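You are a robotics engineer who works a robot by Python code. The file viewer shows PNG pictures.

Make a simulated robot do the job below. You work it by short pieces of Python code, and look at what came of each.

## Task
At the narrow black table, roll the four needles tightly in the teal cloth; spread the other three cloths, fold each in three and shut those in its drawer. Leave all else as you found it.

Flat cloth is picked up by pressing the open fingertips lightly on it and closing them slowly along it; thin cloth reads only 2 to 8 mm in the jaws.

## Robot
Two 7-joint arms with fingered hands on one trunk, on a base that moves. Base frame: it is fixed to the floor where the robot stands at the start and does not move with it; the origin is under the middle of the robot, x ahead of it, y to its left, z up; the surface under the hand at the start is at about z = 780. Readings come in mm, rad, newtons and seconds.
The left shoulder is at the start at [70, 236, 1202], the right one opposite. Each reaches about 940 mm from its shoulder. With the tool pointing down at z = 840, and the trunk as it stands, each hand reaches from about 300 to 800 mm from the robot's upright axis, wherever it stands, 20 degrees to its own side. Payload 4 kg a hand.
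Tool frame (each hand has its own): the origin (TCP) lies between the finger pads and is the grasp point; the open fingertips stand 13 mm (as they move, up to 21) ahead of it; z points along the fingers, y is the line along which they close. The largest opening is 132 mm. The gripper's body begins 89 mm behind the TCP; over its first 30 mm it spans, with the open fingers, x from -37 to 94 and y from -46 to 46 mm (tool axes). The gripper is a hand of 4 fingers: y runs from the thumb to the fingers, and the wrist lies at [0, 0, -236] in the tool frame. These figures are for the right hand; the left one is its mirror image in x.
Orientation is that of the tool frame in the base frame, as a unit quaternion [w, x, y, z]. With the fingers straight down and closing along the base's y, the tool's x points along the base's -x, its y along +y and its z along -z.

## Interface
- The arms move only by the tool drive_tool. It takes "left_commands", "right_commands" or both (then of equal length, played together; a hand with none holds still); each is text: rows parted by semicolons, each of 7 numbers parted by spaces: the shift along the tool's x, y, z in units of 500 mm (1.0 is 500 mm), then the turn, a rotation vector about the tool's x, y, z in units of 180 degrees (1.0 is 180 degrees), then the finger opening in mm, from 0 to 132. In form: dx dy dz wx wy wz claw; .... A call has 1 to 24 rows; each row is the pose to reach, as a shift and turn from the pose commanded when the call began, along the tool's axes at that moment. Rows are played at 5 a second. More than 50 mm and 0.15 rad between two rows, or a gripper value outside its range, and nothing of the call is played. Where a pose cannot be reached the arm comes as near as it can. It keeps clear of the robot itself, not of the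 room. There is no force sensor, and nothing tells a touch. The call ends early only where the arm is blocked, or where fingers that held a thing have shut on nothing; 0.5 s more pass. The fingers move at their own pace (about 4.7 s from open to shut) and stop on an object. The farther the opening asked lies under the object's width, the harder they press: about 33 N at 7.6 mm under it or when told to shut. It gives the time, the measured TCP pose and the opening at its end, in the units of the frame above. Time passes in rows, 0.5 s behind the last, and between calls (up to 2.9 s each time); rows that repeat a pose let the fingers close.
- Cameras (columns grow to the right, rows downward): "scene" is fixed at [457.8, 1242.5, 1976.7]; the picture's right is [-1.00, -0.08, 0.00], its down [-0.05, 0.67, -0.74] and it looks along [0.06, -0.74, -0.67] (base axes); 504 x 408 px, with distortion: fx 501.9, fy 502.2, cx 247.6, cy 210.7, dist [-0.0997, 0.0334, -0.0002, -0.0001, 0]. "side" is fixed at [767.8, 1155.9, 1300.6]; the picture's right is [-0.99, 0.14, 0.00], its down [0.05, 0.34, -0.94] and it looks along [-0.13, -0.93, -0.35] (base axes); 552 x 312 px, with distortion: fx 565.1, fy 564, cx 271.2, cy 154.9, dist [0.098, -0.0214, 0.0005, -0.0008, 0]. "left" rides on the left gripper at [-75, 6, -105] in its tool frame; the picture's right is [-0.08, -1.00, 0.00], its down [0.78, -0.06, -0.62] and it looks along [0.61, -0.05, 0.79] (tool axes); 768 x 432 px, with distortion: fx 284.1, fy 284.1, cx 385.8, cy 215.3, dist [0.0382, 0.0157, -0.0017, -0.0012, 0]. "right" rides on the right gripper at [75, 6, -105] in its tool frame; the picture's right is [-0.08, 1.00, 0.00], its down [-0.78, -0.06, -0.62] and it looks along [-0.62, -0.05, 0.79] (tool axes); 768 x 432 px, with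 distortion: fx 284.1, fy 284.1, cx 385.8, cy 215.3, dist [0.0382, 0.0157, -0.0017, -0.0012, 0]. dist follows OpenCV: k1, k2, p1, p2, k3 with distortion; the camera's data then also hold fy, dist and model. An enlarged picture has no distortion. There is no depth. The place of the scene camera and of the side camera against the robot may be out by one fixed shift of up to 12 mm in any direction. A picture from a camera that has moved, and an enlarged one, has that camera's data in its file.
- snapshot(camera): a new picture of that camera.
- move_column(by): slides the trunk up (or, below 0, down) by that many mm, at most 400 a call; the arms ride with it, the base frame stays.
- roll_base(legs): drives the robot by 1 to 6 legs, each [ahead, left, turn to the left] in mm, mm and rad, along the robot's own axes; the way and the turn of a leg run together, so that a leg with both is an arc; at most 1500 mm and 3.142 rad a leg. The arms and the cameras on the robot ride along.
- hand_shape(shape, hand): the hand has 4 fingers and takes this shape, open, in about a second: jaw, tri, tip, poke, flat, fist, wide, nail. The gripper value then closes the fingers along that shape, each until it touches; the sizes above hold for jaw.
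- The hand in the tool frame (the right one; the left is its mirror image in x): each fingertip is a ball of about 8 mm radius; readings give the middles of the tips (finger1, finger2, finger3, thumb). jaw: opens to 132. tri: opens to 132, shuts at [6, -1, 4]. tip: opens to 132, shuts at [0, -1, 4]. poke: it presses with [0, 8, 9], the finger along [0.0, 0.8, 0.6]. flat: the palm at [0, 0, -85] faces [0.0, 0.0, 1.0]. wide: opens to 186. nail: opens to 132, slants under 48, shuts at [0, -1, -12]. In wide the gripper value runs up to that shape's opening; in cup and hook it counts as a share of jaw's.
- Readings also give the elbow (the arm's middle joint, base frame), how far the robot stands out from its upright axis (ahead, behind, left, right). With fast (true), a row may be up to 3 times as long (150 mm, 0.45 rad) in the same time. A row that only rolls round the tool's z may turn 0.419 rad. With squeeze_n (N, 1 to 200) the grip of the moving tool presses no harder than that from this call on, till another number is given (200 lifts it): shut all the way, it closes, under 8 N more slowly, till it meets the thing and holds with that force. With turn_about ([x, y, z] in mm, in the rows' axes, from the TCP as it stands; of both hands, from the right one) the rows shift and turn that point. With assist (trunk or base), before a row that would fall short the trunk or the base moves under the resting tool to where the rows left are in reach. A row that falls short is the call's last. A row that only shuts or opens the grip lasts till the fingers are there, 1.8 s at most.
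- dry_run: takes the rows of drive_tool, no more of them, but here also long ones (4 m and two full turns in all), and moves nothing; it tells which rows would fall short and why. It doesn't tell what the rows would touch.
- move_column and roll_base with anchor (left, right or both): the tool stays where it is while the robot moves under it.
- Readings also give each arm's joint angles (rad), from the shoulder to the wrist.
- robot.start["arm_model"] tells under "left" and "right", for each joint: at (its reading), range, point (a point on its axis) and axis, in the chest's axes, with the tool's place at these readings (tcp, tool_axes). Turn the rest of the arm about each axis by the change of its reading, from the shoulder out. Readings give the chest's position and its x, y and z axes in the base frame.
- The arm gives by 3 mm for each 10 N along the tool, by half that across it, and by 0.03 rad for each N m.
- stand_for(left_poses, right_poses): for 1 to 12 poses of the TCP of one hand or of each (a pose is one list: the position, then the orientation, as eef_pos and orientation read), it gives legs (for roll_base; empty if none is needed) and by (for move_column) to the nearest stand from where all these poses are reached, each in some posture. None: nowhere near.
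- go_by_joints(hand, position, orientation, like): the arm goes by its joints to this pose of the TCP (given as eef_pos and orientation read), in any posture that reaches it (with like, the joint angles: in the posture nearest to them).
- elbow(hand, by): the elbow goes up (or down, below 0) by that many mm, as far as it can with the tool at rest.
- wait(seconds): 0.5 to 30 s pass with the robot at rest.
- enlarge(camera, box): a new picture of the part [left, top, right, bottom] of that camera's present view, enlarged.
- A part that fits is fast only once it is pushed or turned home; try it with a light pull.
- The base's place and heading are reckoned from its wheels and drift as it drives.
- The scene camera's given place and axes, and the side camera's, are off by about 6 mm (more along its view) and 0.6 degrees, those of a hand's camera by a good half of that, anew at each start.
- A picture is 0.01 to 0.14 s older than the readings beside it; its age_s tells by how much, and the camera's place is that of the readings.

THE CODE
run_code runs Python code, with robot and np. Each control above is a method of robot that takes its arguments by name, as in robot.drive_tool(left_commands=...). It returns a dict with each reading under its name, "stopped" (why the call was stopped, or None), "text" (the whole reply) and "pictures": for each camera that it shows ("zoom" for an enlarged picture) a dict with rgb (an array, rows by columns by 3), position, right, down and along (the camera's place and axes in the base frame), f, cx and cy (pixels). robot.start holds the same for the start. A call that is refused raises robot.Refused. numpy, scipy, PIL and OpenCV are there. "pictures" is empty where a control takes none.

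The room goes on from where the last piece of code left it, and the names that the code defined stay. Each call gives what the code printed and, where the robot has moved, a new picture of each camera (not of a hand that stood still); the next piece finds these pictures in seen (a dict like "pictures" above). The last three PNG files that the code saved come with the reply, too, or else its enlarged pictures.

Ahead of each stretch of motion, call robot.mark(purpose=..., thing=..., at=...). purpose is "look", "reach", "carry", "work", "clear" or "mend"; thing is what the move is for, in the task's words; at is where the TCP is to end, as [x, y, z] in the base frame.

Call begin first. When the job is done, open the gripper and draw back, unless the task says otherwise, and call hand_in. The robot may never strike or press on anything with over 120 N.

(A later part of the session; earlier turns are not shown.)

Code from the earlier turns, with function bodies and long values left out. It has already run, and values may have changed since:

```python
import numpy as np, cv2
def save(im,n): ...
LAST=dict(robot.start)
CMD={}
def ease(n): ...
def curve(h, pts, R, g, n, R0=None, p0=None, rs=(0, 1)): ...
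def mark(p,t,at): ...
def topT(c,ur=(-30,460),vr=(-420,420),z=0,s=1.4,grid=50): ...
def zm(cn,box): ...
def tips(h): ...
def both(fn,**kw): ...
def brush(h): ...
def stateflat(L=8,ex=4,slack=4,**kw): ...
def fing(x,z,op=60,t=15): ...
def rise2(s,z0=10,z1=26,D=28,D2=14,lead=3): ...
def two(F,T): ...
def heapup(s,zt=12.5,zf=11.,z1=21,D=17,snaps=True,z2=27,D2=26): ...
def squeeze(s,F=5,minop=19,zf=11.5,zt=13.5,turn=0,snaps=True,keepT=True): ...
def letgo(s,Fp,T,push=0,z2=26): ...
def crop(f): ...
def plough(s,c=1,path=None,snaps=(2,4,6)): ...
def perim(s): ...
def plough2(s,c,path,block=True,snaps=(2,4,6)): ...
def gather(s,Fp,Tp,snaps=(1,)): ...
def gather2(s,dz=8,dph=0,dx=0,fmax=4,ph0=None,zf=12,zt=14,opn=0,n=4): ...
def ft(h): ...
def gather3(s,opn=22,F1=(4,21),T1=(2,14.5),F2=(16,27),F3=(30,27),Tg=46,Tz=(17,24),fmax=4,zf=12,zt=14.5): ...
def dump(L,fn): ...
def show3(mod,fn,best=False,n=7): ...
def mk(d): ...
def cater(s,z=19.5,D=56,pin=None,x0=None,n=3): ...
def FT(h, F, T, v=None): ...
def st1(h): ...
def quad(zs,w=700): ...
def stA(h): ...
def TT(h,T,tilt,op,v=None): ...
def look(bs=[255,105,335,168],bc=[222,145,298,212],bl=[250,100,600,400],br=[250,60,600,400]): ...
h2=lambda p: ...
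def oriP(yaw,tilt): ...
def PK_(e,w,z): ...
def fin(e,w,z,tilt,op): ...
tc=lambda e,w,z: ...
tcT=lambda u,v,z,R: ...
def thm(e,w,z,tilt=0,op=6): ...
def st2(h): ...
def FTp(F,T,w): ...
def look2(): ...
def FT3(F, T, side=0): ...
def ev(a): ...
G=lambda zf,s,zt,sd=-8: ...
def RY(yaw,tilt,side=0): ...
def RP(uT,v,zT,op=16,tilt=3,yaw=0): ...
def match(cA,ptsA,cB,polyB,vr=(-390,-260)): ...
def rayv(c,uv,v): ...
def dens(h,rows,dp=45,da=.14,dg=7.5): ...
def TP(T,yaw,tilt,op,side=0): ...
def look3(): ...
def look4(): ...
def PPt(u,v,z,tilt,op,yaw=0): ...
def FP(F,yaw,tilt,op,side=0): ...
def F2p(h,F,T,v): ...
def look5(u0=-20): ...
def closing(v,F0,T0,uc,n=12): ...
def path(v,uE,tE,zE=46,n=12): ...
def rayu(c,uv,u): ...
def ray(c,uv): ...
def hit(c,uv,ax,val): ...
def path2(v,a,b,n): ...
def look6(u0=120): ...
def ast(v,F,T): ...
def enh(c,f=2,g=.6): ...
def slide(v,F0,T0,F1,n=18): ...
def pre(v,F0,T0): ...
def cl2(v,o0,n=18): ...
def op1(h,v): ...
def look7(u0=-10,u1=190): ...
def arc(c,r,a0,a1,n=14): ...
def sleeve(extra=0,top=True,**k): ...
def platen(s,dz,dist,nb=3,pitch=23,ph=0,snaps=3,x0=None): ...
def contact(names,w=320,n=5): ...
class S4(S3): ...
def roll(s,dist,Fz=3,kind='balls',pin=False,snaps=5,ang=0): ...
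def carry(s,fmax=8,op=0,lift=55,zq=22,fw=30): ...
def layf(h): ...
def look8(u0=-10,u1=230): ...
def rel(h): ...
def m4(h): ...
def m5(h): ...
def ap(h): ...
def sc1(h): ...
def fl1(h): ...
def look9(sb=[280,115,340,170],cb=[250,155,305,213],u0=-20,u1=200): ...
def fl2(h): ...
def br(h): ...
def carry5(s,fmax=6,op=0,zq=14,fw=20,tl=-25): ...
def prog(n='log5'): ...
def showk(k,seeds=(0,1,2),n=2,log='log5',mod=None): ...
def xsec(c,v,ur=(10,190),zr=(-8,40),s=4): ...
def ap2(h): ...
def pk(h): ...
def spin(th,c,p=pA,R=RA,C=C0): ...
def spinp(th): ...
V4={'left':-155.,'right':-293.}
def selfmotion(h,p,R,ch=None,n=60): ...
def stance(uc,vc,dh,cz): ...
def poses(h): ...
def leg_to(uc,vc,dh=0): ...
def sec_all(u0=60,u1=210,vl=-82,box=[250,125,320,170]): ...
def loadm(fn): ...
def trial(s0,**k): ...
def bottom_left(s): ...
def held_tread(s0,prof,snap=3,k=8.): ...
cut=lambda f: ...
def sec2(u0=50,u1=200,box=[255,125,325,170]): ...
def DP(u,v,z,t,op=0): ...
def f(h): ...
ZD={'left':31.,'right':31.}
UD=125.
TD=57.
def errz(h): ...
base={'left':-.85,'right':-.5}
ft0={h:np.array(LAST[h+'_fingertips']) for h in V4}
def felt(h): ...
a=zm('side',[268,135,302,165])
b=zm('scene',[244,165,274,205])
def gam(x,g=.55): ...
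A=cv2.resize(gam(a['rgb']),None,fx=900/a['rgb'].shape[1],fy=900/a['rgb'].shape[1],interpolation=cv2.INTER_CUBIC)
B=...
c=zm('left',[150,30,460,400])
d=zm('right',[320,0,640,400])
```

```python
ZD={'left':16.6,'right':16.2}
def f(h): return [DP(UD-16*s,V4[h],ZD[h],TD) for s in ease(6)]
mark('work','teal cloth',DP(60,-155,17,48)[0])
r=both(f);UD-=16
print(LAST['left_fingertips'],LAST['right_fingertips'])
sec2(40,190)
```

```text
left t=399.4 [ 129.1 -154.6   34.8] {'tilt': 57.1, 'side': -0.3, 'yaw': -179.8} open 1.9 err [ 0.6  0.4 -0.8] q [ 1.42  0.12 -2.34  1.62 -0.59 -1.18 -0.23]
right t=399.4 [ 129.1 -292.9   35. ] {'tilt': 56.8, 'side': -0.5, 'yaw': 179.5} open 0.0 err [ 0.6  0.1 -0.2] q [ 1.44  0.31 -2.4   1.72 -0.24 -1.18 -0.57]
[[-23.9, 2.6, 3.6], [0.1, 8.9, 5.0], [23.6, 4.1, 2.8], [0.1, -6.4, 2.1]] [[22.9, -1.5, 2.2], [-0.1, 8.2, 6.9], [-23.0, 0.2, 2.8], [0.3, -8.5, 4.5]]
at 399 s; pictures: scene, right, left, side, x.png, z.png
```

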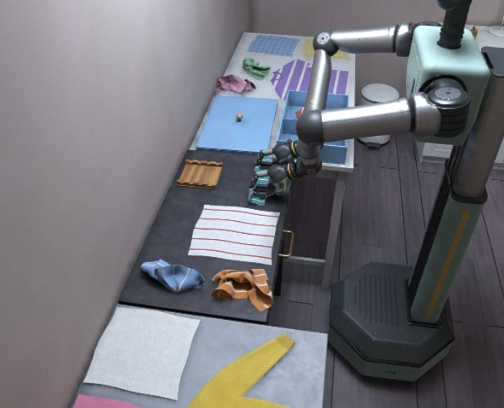

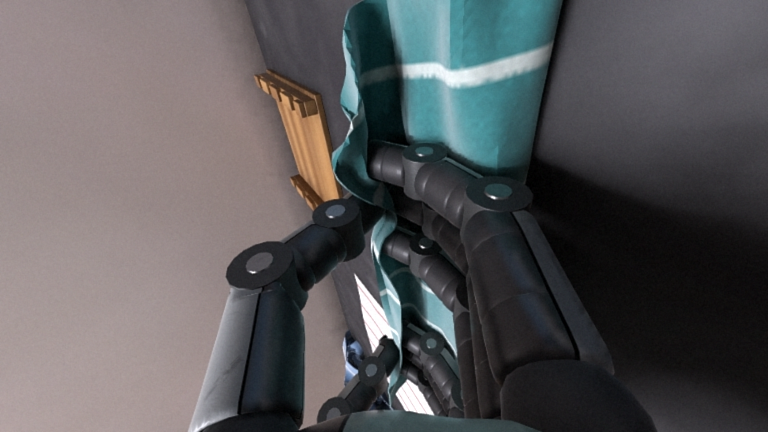

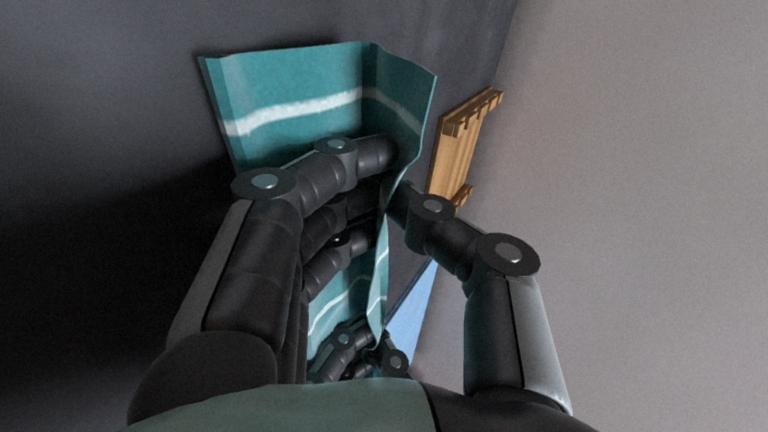

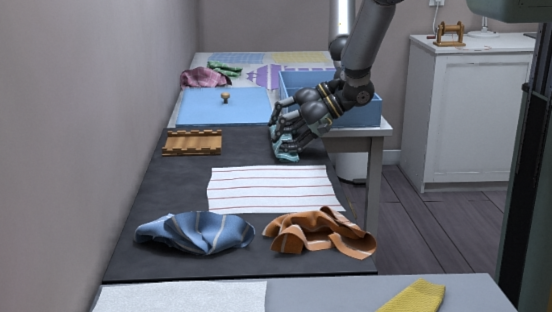

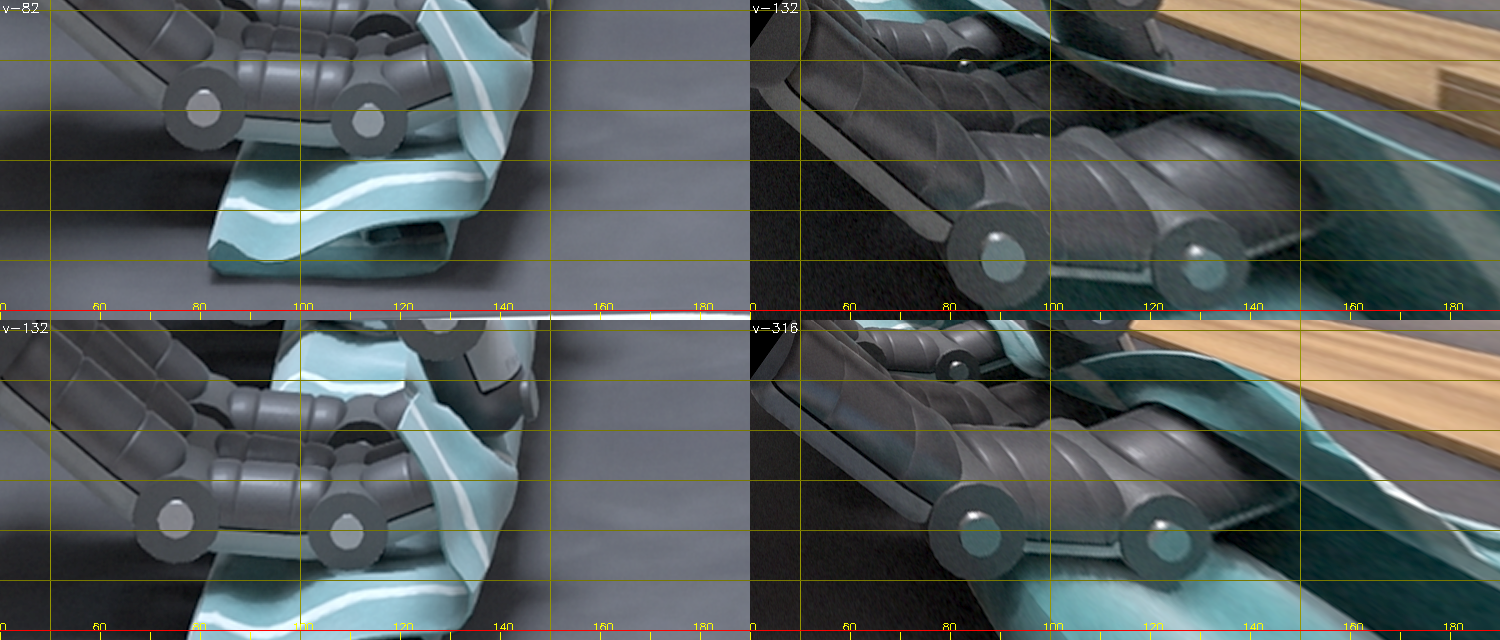

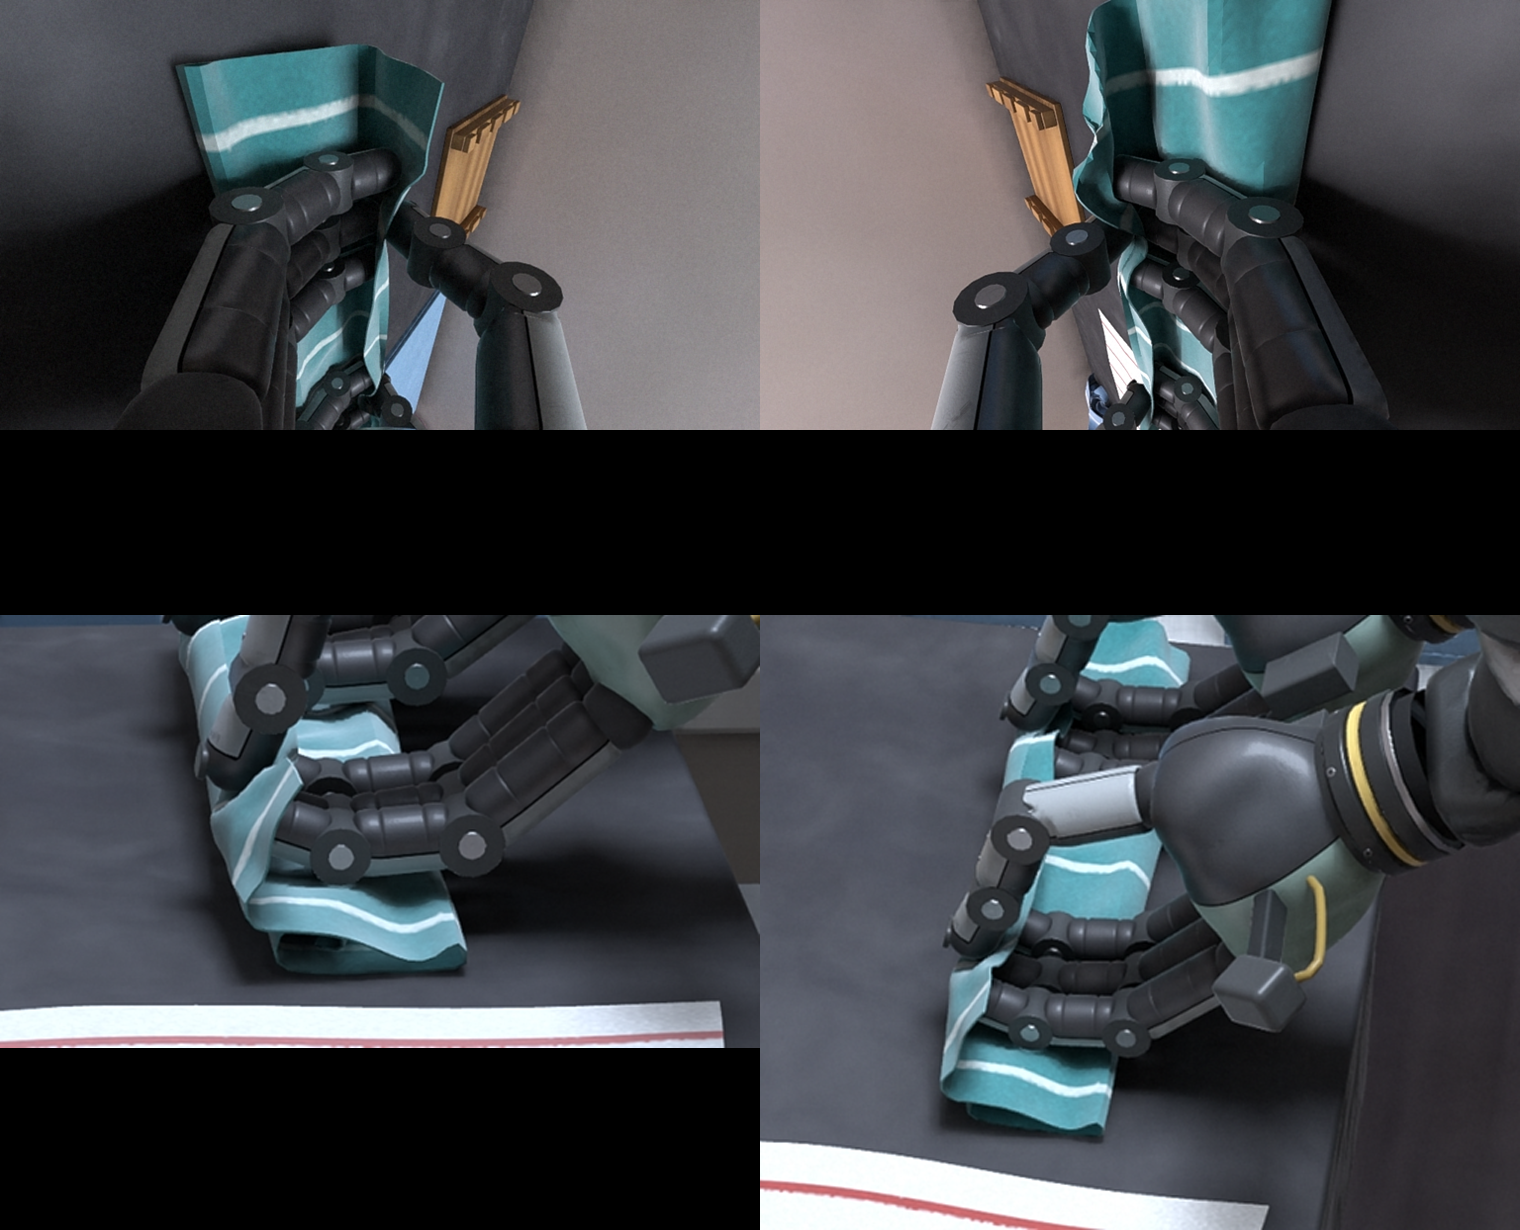

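```python
F0={h:CMD[h][0]+CMD[h][1]@np.array([0,8,5.]) for h in V4};print(F0)
def tr(h,du,t,dz=0): return FP([F0[h][0]-du,V4[h],F0[h][2]+dz+23*(np.sin(np.radians(t-46))-np.sin(np.radians(11)))],0,t,0)
def f(h): return [tr(h,24*s,57-7*s) for s in ease(8)]
r=both(f)
print(LAST['left_fingertips'],LAST['right_fingertips']);print(tips('left').round(1),tips('right').round(1))
sec2(20,170)
```

```text
{'left': array([ 128.301, -155.   ,   26.124]), 'right': array([ 128.301, -293.   ,   25.724])}
left t=401.4 [ 106.  -154.9   32.3] {'tilt': 50.2, 'side': -0.5, 'yaw': 180.0} open 1.9 err [ 0.4  0.1 -0.4] q [ 1.4   0.19 -2.23  1.68 -0.71 -1.1  -0.22]
right t=401.4 [ 106.6 -292.4   33.2] {'tilt': 50.1, 'side': -0.4, 'yaw': 179.9} open 0.0 err [1.  0.6 0.9] q [ 1.39  0.4  -2.23  1.78 -0.43 -1.13 -0.57]
[[-23.9, 2.6, 3.6], [0.1, 8.9, 5.0], [23.6, 4.1, 2.8], [0.1, -6.4, 2.1]] [[22.9, -1.5, 2.2], [-0.1, 8.2, 6.9], [-23.0, 0.2, 2.8], [0.3, -8.5, 4.5]]
[[ 107.3 -131.    27.9]
 [ 104.2 -155.1   22.3]
 [ 105.5 -178.5   27.4]
 [ 111.8 -155.    35.9]] [[ 109.1 -315.3   33. ]
 [ 106.6 -292.3   22.5]
 [ 108.7 -269.4   31.2]
 [ 115.5 -292.7   36.8]]
at 402 s; pictures: scene, right, left, side, x.png, z.png
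```

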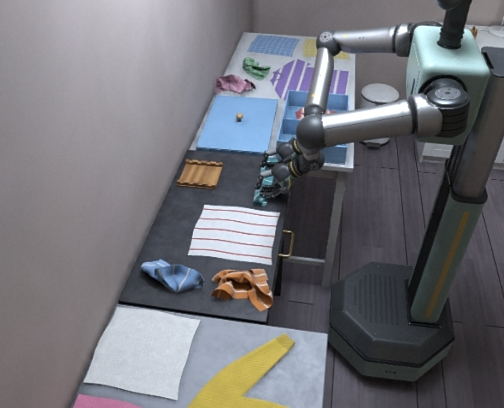

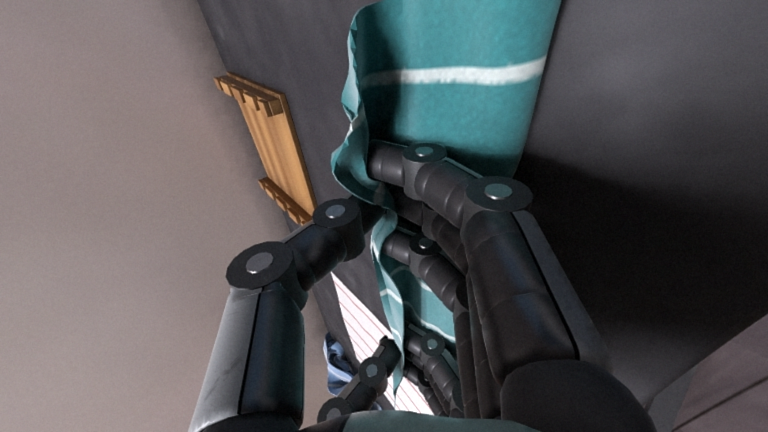

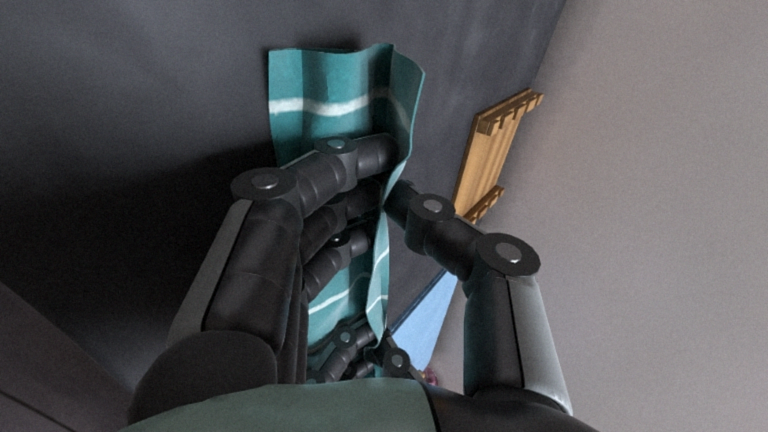

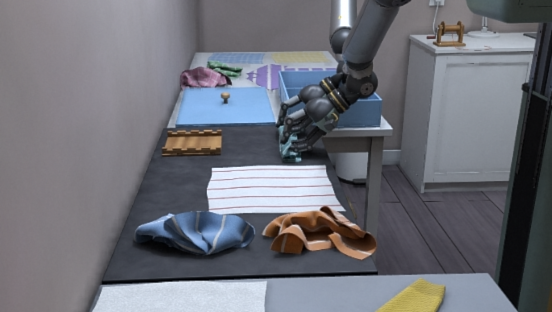

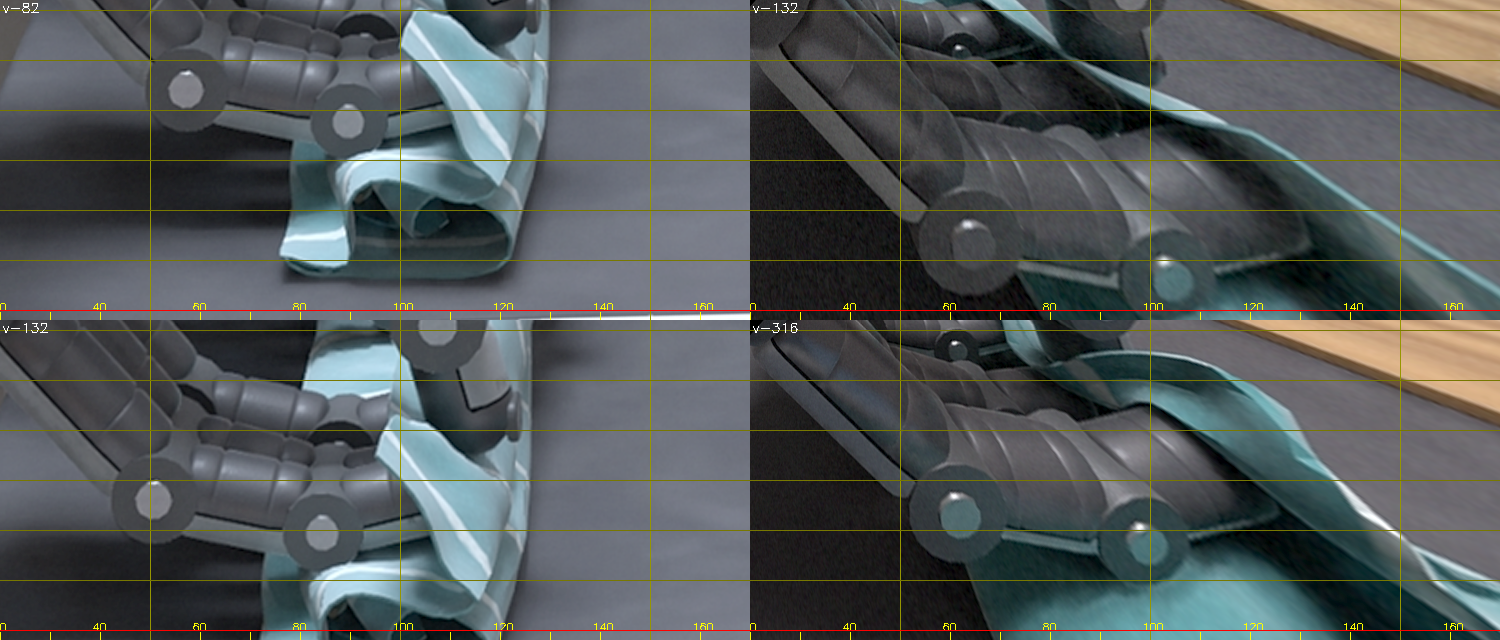

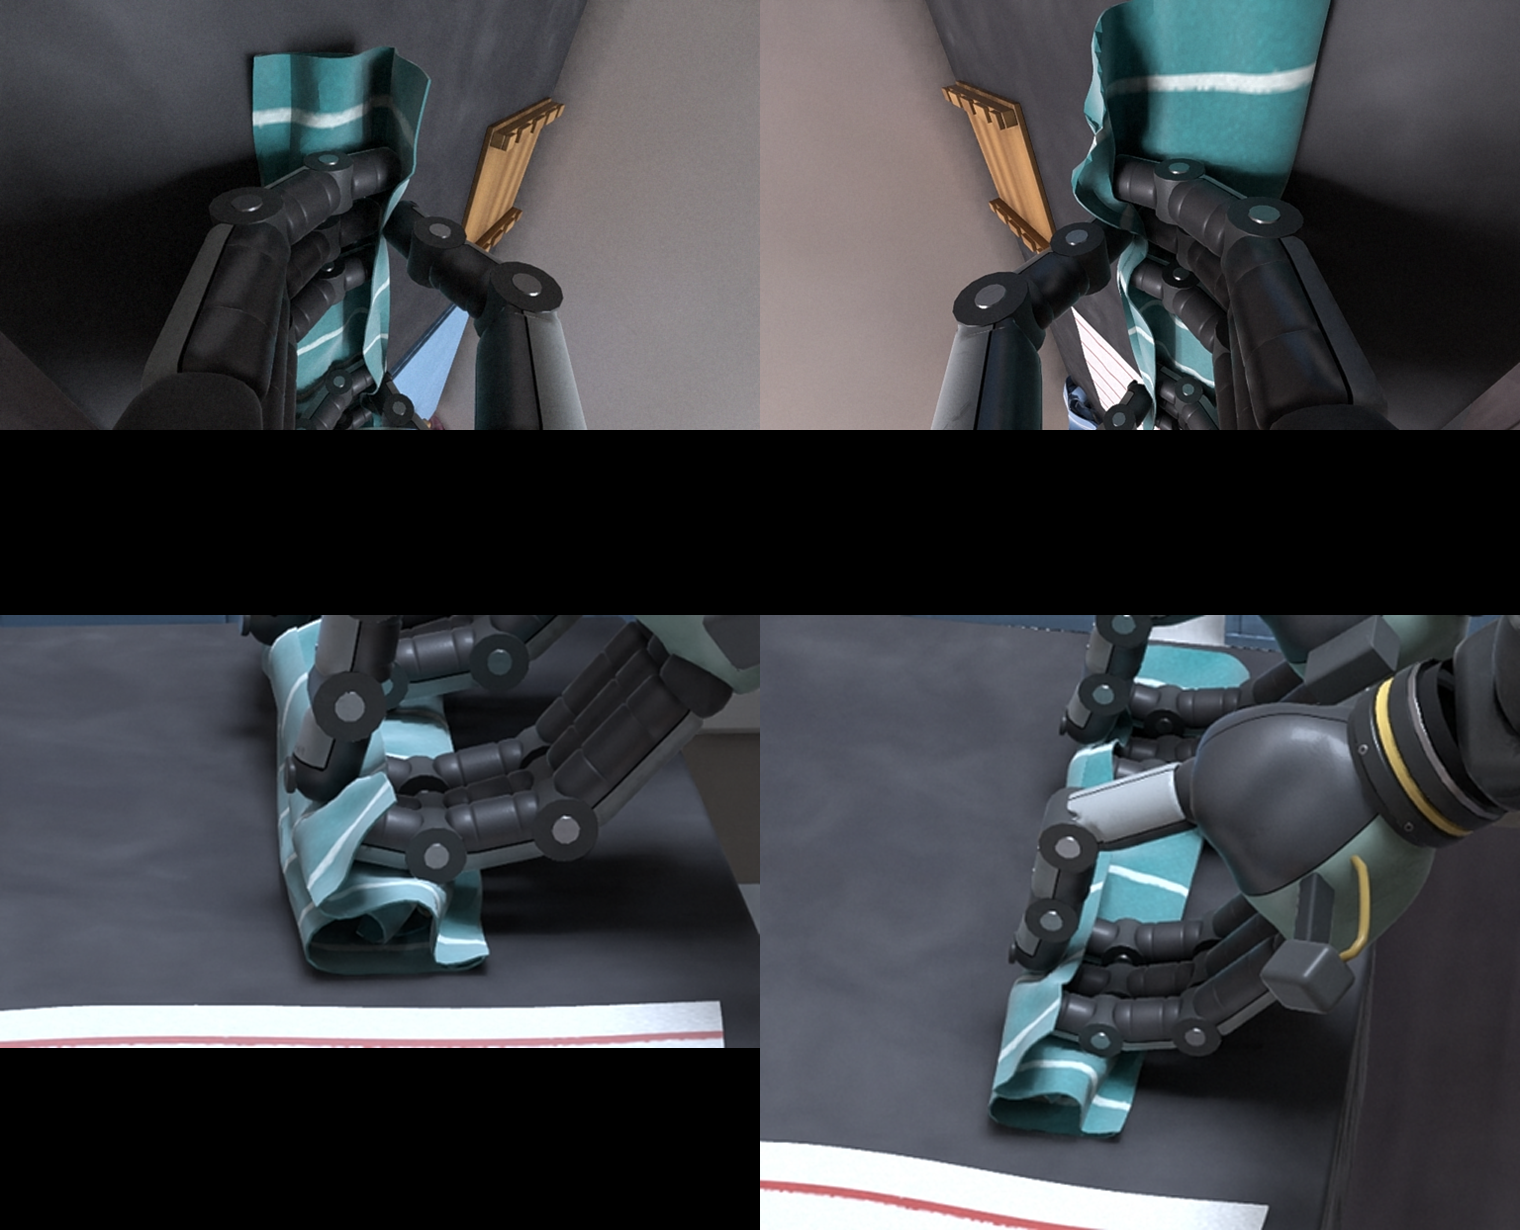

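```python
cl=zm('left',[200,0,560,400]);cr=zm('right',[210,0,600,400]);cs=zm('scene',[240,150,290,212])
save(np.hstack([topT(cl,(40,150),(-300,-60),8,3,10),topT(cr,(40,150),(-390,-150),8,3,10)]),'pair.png')
save(topT(cs,(40,160),(-390,-60),8,4,10),'z.png')
```

```text
at 402 s; pictures: pair.png, z.png
```

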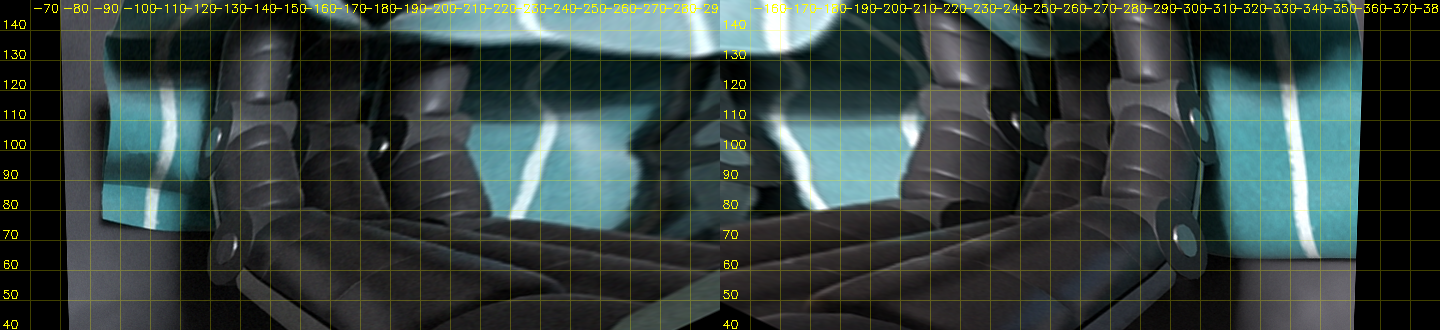

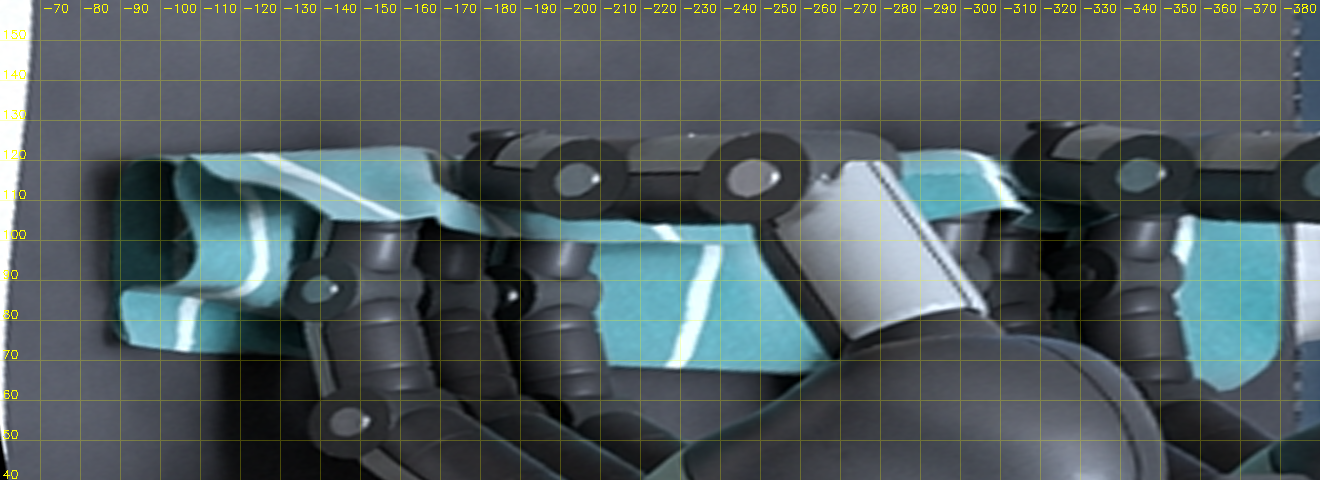

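```python
def f(h):
    v=V4[h];p0=FP([104.3,v,23],0,50,0)[0]
    return curve(h,[p0+[3,0,8],p0+[16,0,11],p0+[34,0,11]],RY(0,50),0,9)
mark('work','teal cloth',f('left')[-1][0])
r=both(f)
print(tips('left').round(1),tips('right').round(1))
def wid(u0=40,u1=170):
    cl=zm('left',[160,0,560,400]);cr=zm('right',[210,0,620,400]);cs=zm('scene',[236,150,296,212])
    a=np.hstack([topT(cl,(u0,u1),(-300,-60),8,3,10),topT(cr,(u0,u1),(-390,-150),8,3,10)]);b=topT(cs,(u0,u1),(-390,-60),8,4,10)
    save(np.vstack([a,np.pad(b,((0,0),(0,a.shape[1]-b.shape[1]),(0,0)))]),'pair.png')
sec2(20,170);wid()
```

```text
left t=403.8 [ 140.  -155.2   42.3] {'tilt': 50.2, 'side': -0.5, 'yaw': 180.0} open 1.9 err [ 0.4 -0.2 -1. ] q [ 1.44  0.18 -2.24  1.61 -0.66 -1.02 -0.28]
right t=403.8 [ 140.3 -293.    42.4] {'tilt': 50.2, 'side': -0.5, 'yaw': 180.0} open 0.0 err [ 0.6 -0.  -0.9] q [ 1.42  0.39 -2.22  1.71 -0.44 -1.05 -0.58]
[[ 141.2 -131.3   37.9]
 [ 138.1 -155.3   32.3]
 [ 139.4 -178.8   37.4]
 [ 145.7 -155.3   45.9]] [[ 142.8 -315.9   42.2]
 [ 140.3 -293.    31.7]
 [ 142.4 -270.    40.4]
 [ 147.8 -292.6   46.6]]
at 404 s; pictures: scene, right, left, side, x.png, z.png, pair.png
```

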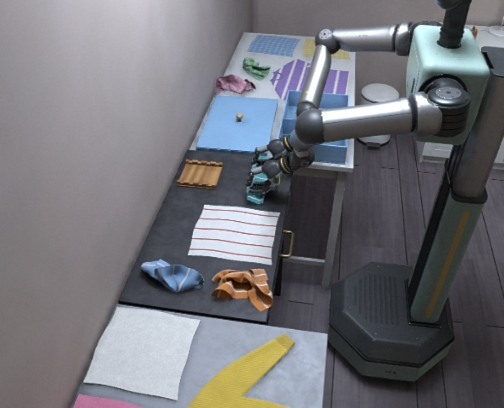

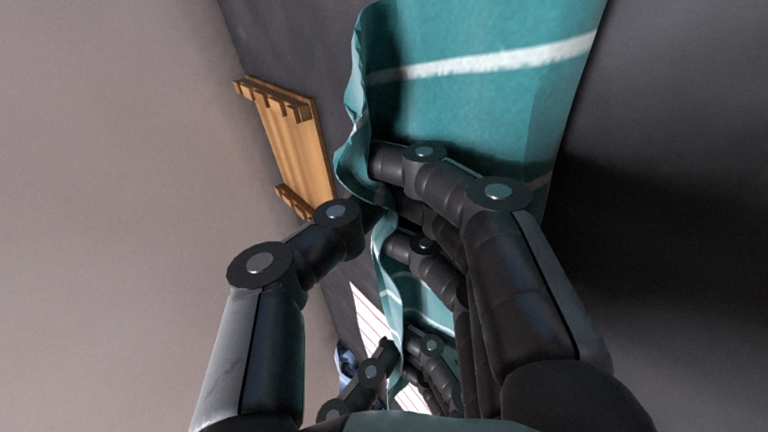

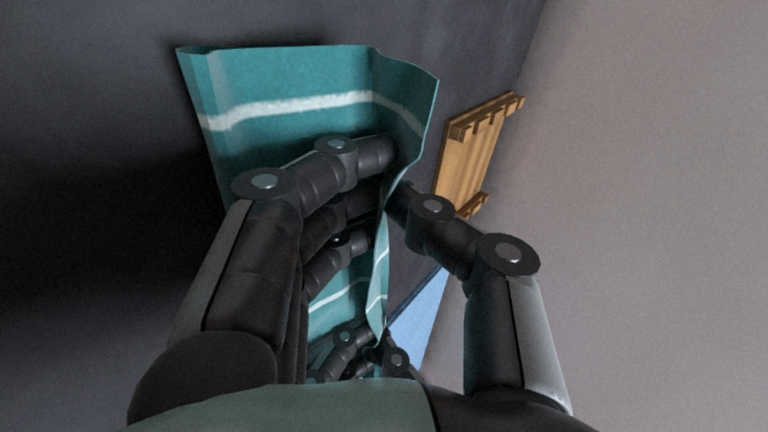

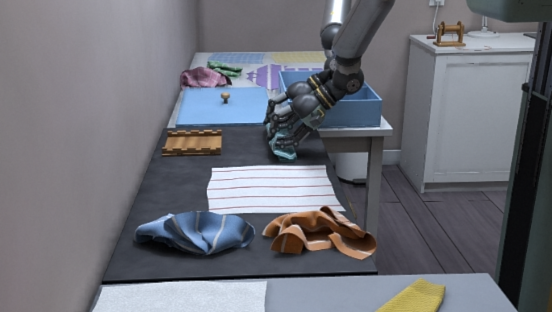

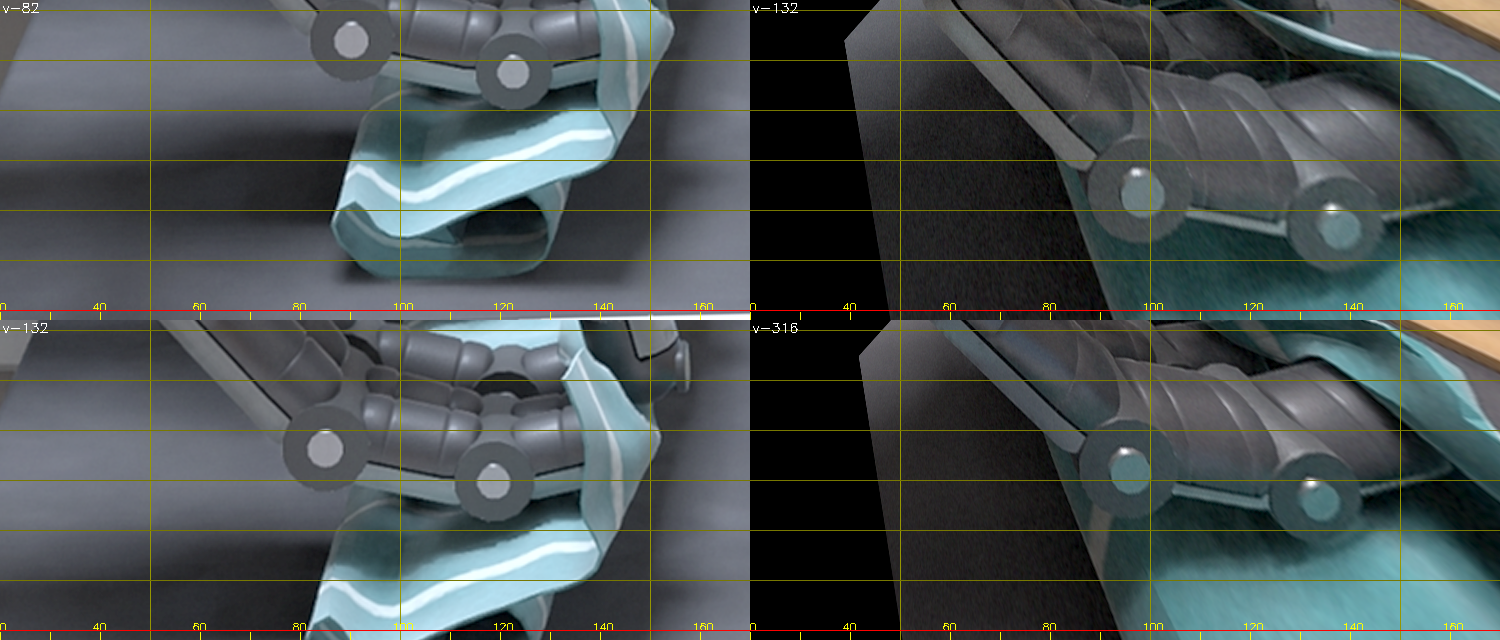

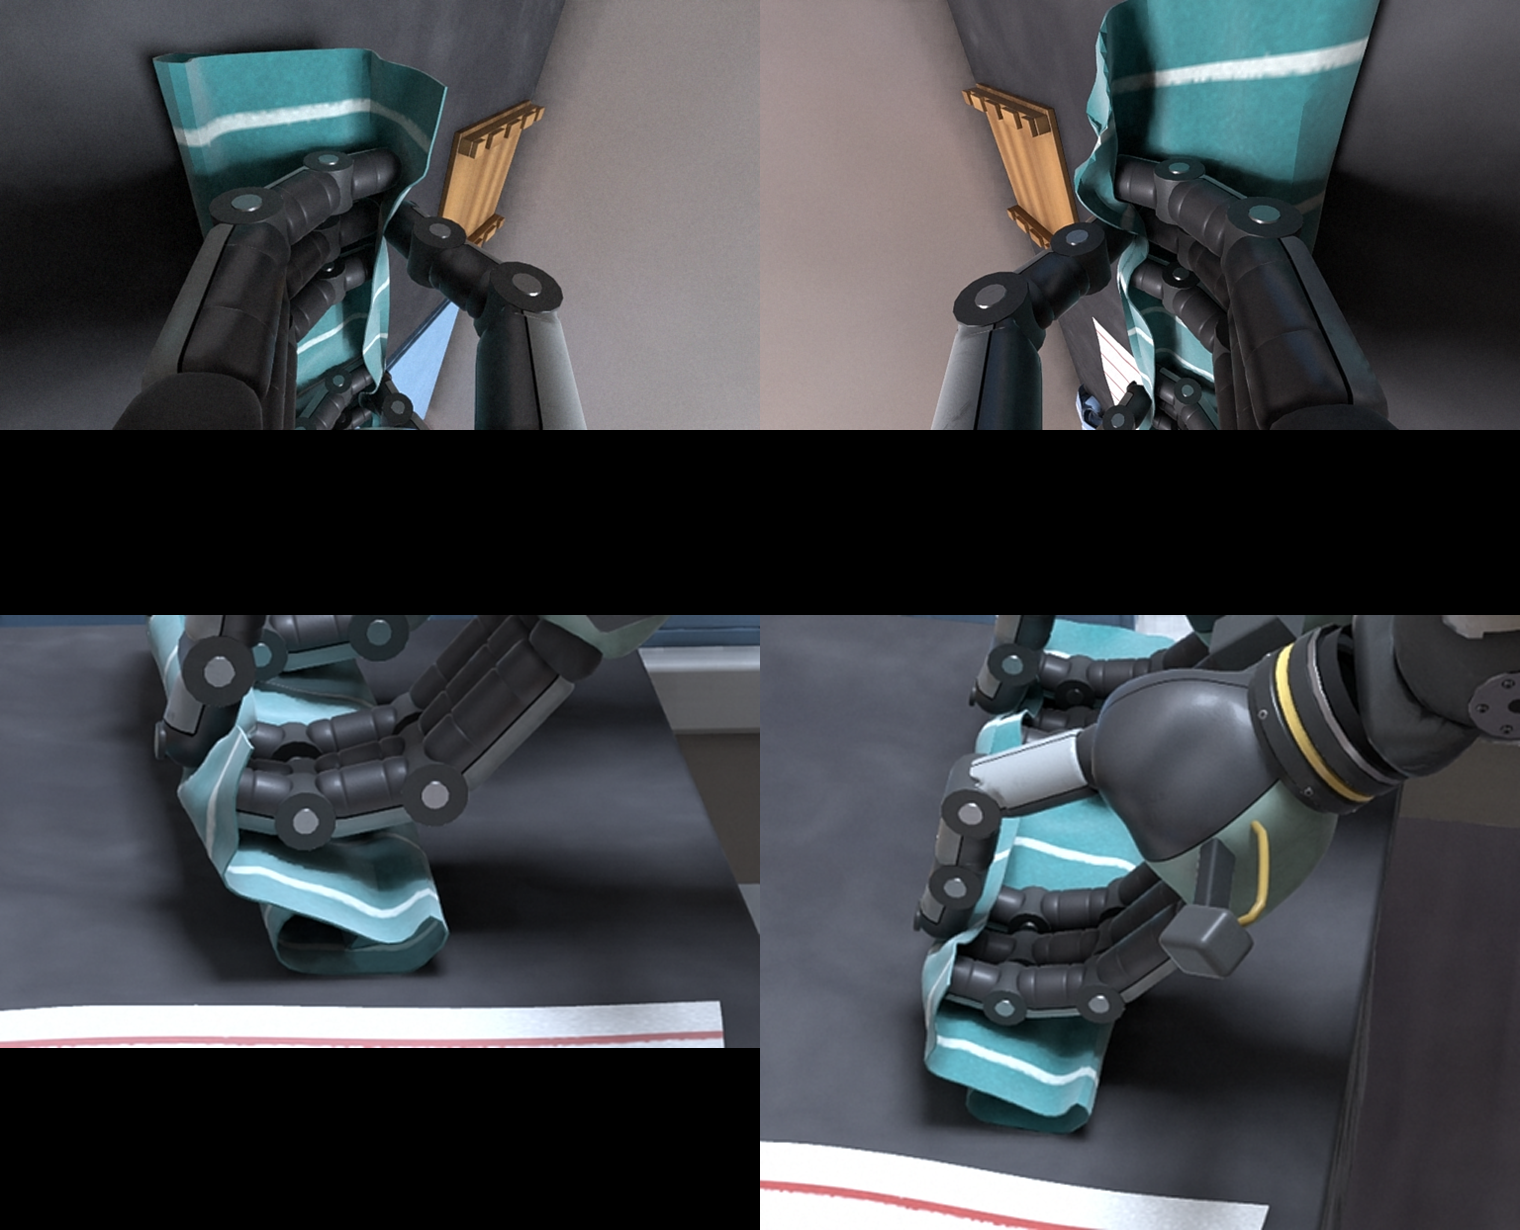

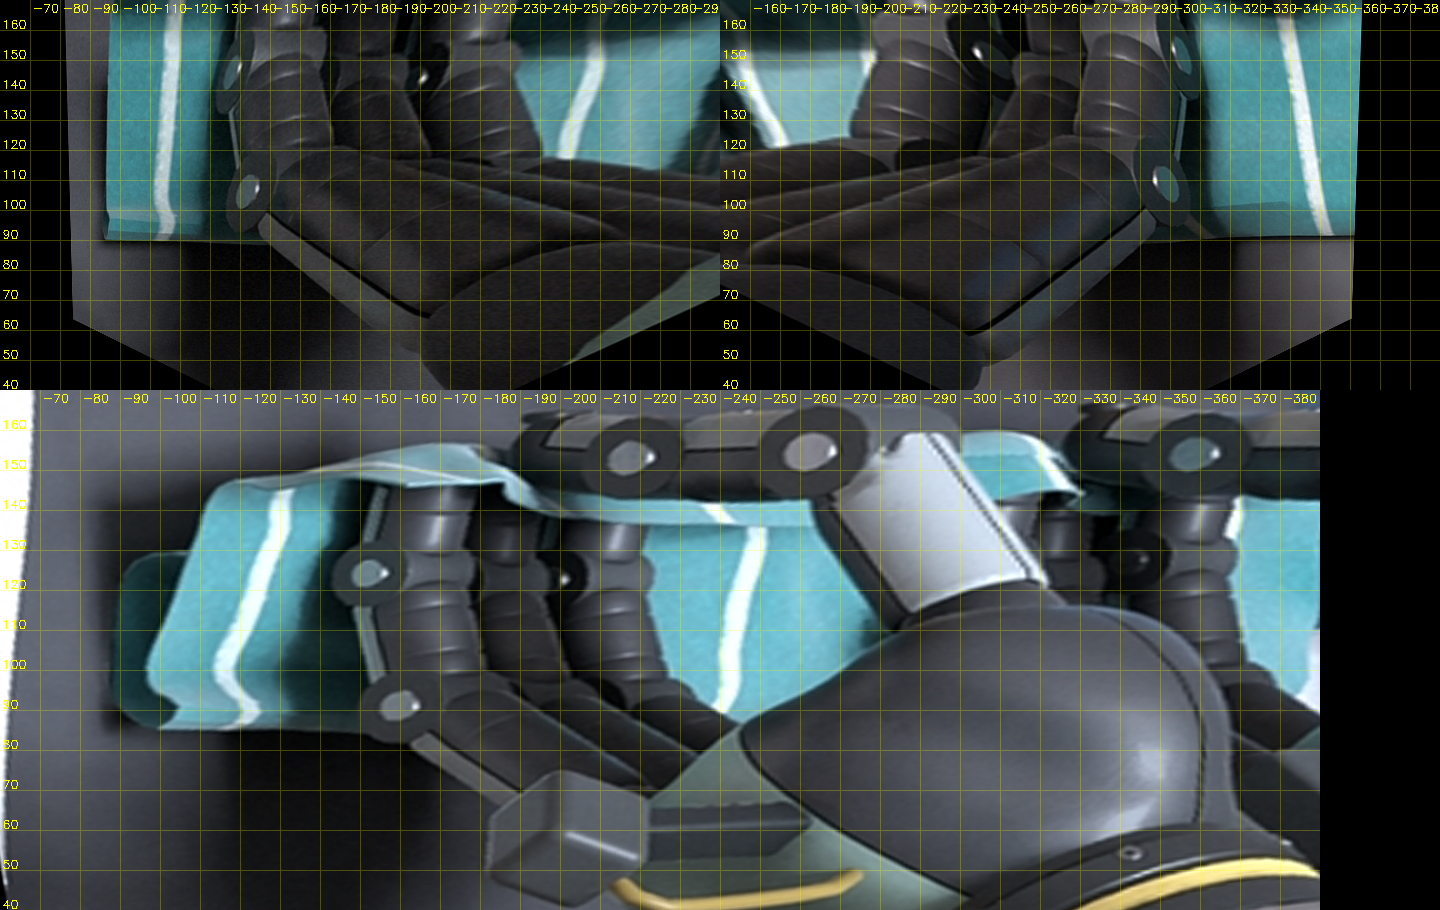

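```python
def f(h):
    v=V4[h];rows=[]
    for s in ease(10): rows.append(FP([138.3+6.5*s,v,34-14*s**1.5],0,50-50*s,0))
    for op,dz,t in((6,0,0),(12,0,0),(17,1,0),(22,4,2),(26,9,6),(26,16,12),(26,22,19),(26,26,26)): rows.append(FP([144.8-dz*.25,v,20+dz],0,t,op))
    return rows
both(f,dry=True)
mark('work','teal cloth',f('left')[9][0])
r=both(f)
print(tips('left').round(1),tips('right').round(1))
sec2(50,200);wid(60,190)
```

```text
{'left': array([9.457, 0.122]), 'right': array([9.457, 0.122])} 18
every row is in reach
left fingertips at the last pose, as now bent (base frame): [[585.0, -162.0, 850.0], [578.0, -184.0, 847.0], [579.0, -207.0, 850.0], [591.0, -185.0, 857.0]]
right fingertips at the last pose, as now bent (base frame): [[575.0, -346.0, 855.0], [570.0, -322.0, 848.0], [578.0, -300.0, 855.0], [584.0, -323.0, 859.0]]
left t=407.9 [ 156.  -154.5   59.4] {'tilt': 25.9, 'side': 0.0, 'yaw': 179.9} open 25.1 err [ 1.   0.5 -0.3] q [ 1.5   0.2  -2.02  1.42 -0.94 -0.43 -0.37]
right t=407.9 [ 155.5 -293.    59. ] {'tilt': 26.0, 'side': -0.1, 'yaw': 180.0} open 25.1 err [ 0.5 -0.  -0.7] q [ 1.45  0.38 -1.93  1.5  -0.94 -0.49 -0.51]
[[ 139.6 -131.3   46. ]
 [ 139.8 -154.4   44.1]
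 [ 139.2 -177.4   45.8]
 [ 178.3 -154.2   65.4]] [[ 139.3 -315.9   45.8]
 [ 139.2 -293.1   43.8]
 [ 138.7 -270.2   45.1]
 [ 178.3 -292.6   65.6]]
at 408 s; pictures: scene, right, left, side, x.png, z.png, pair.png
```

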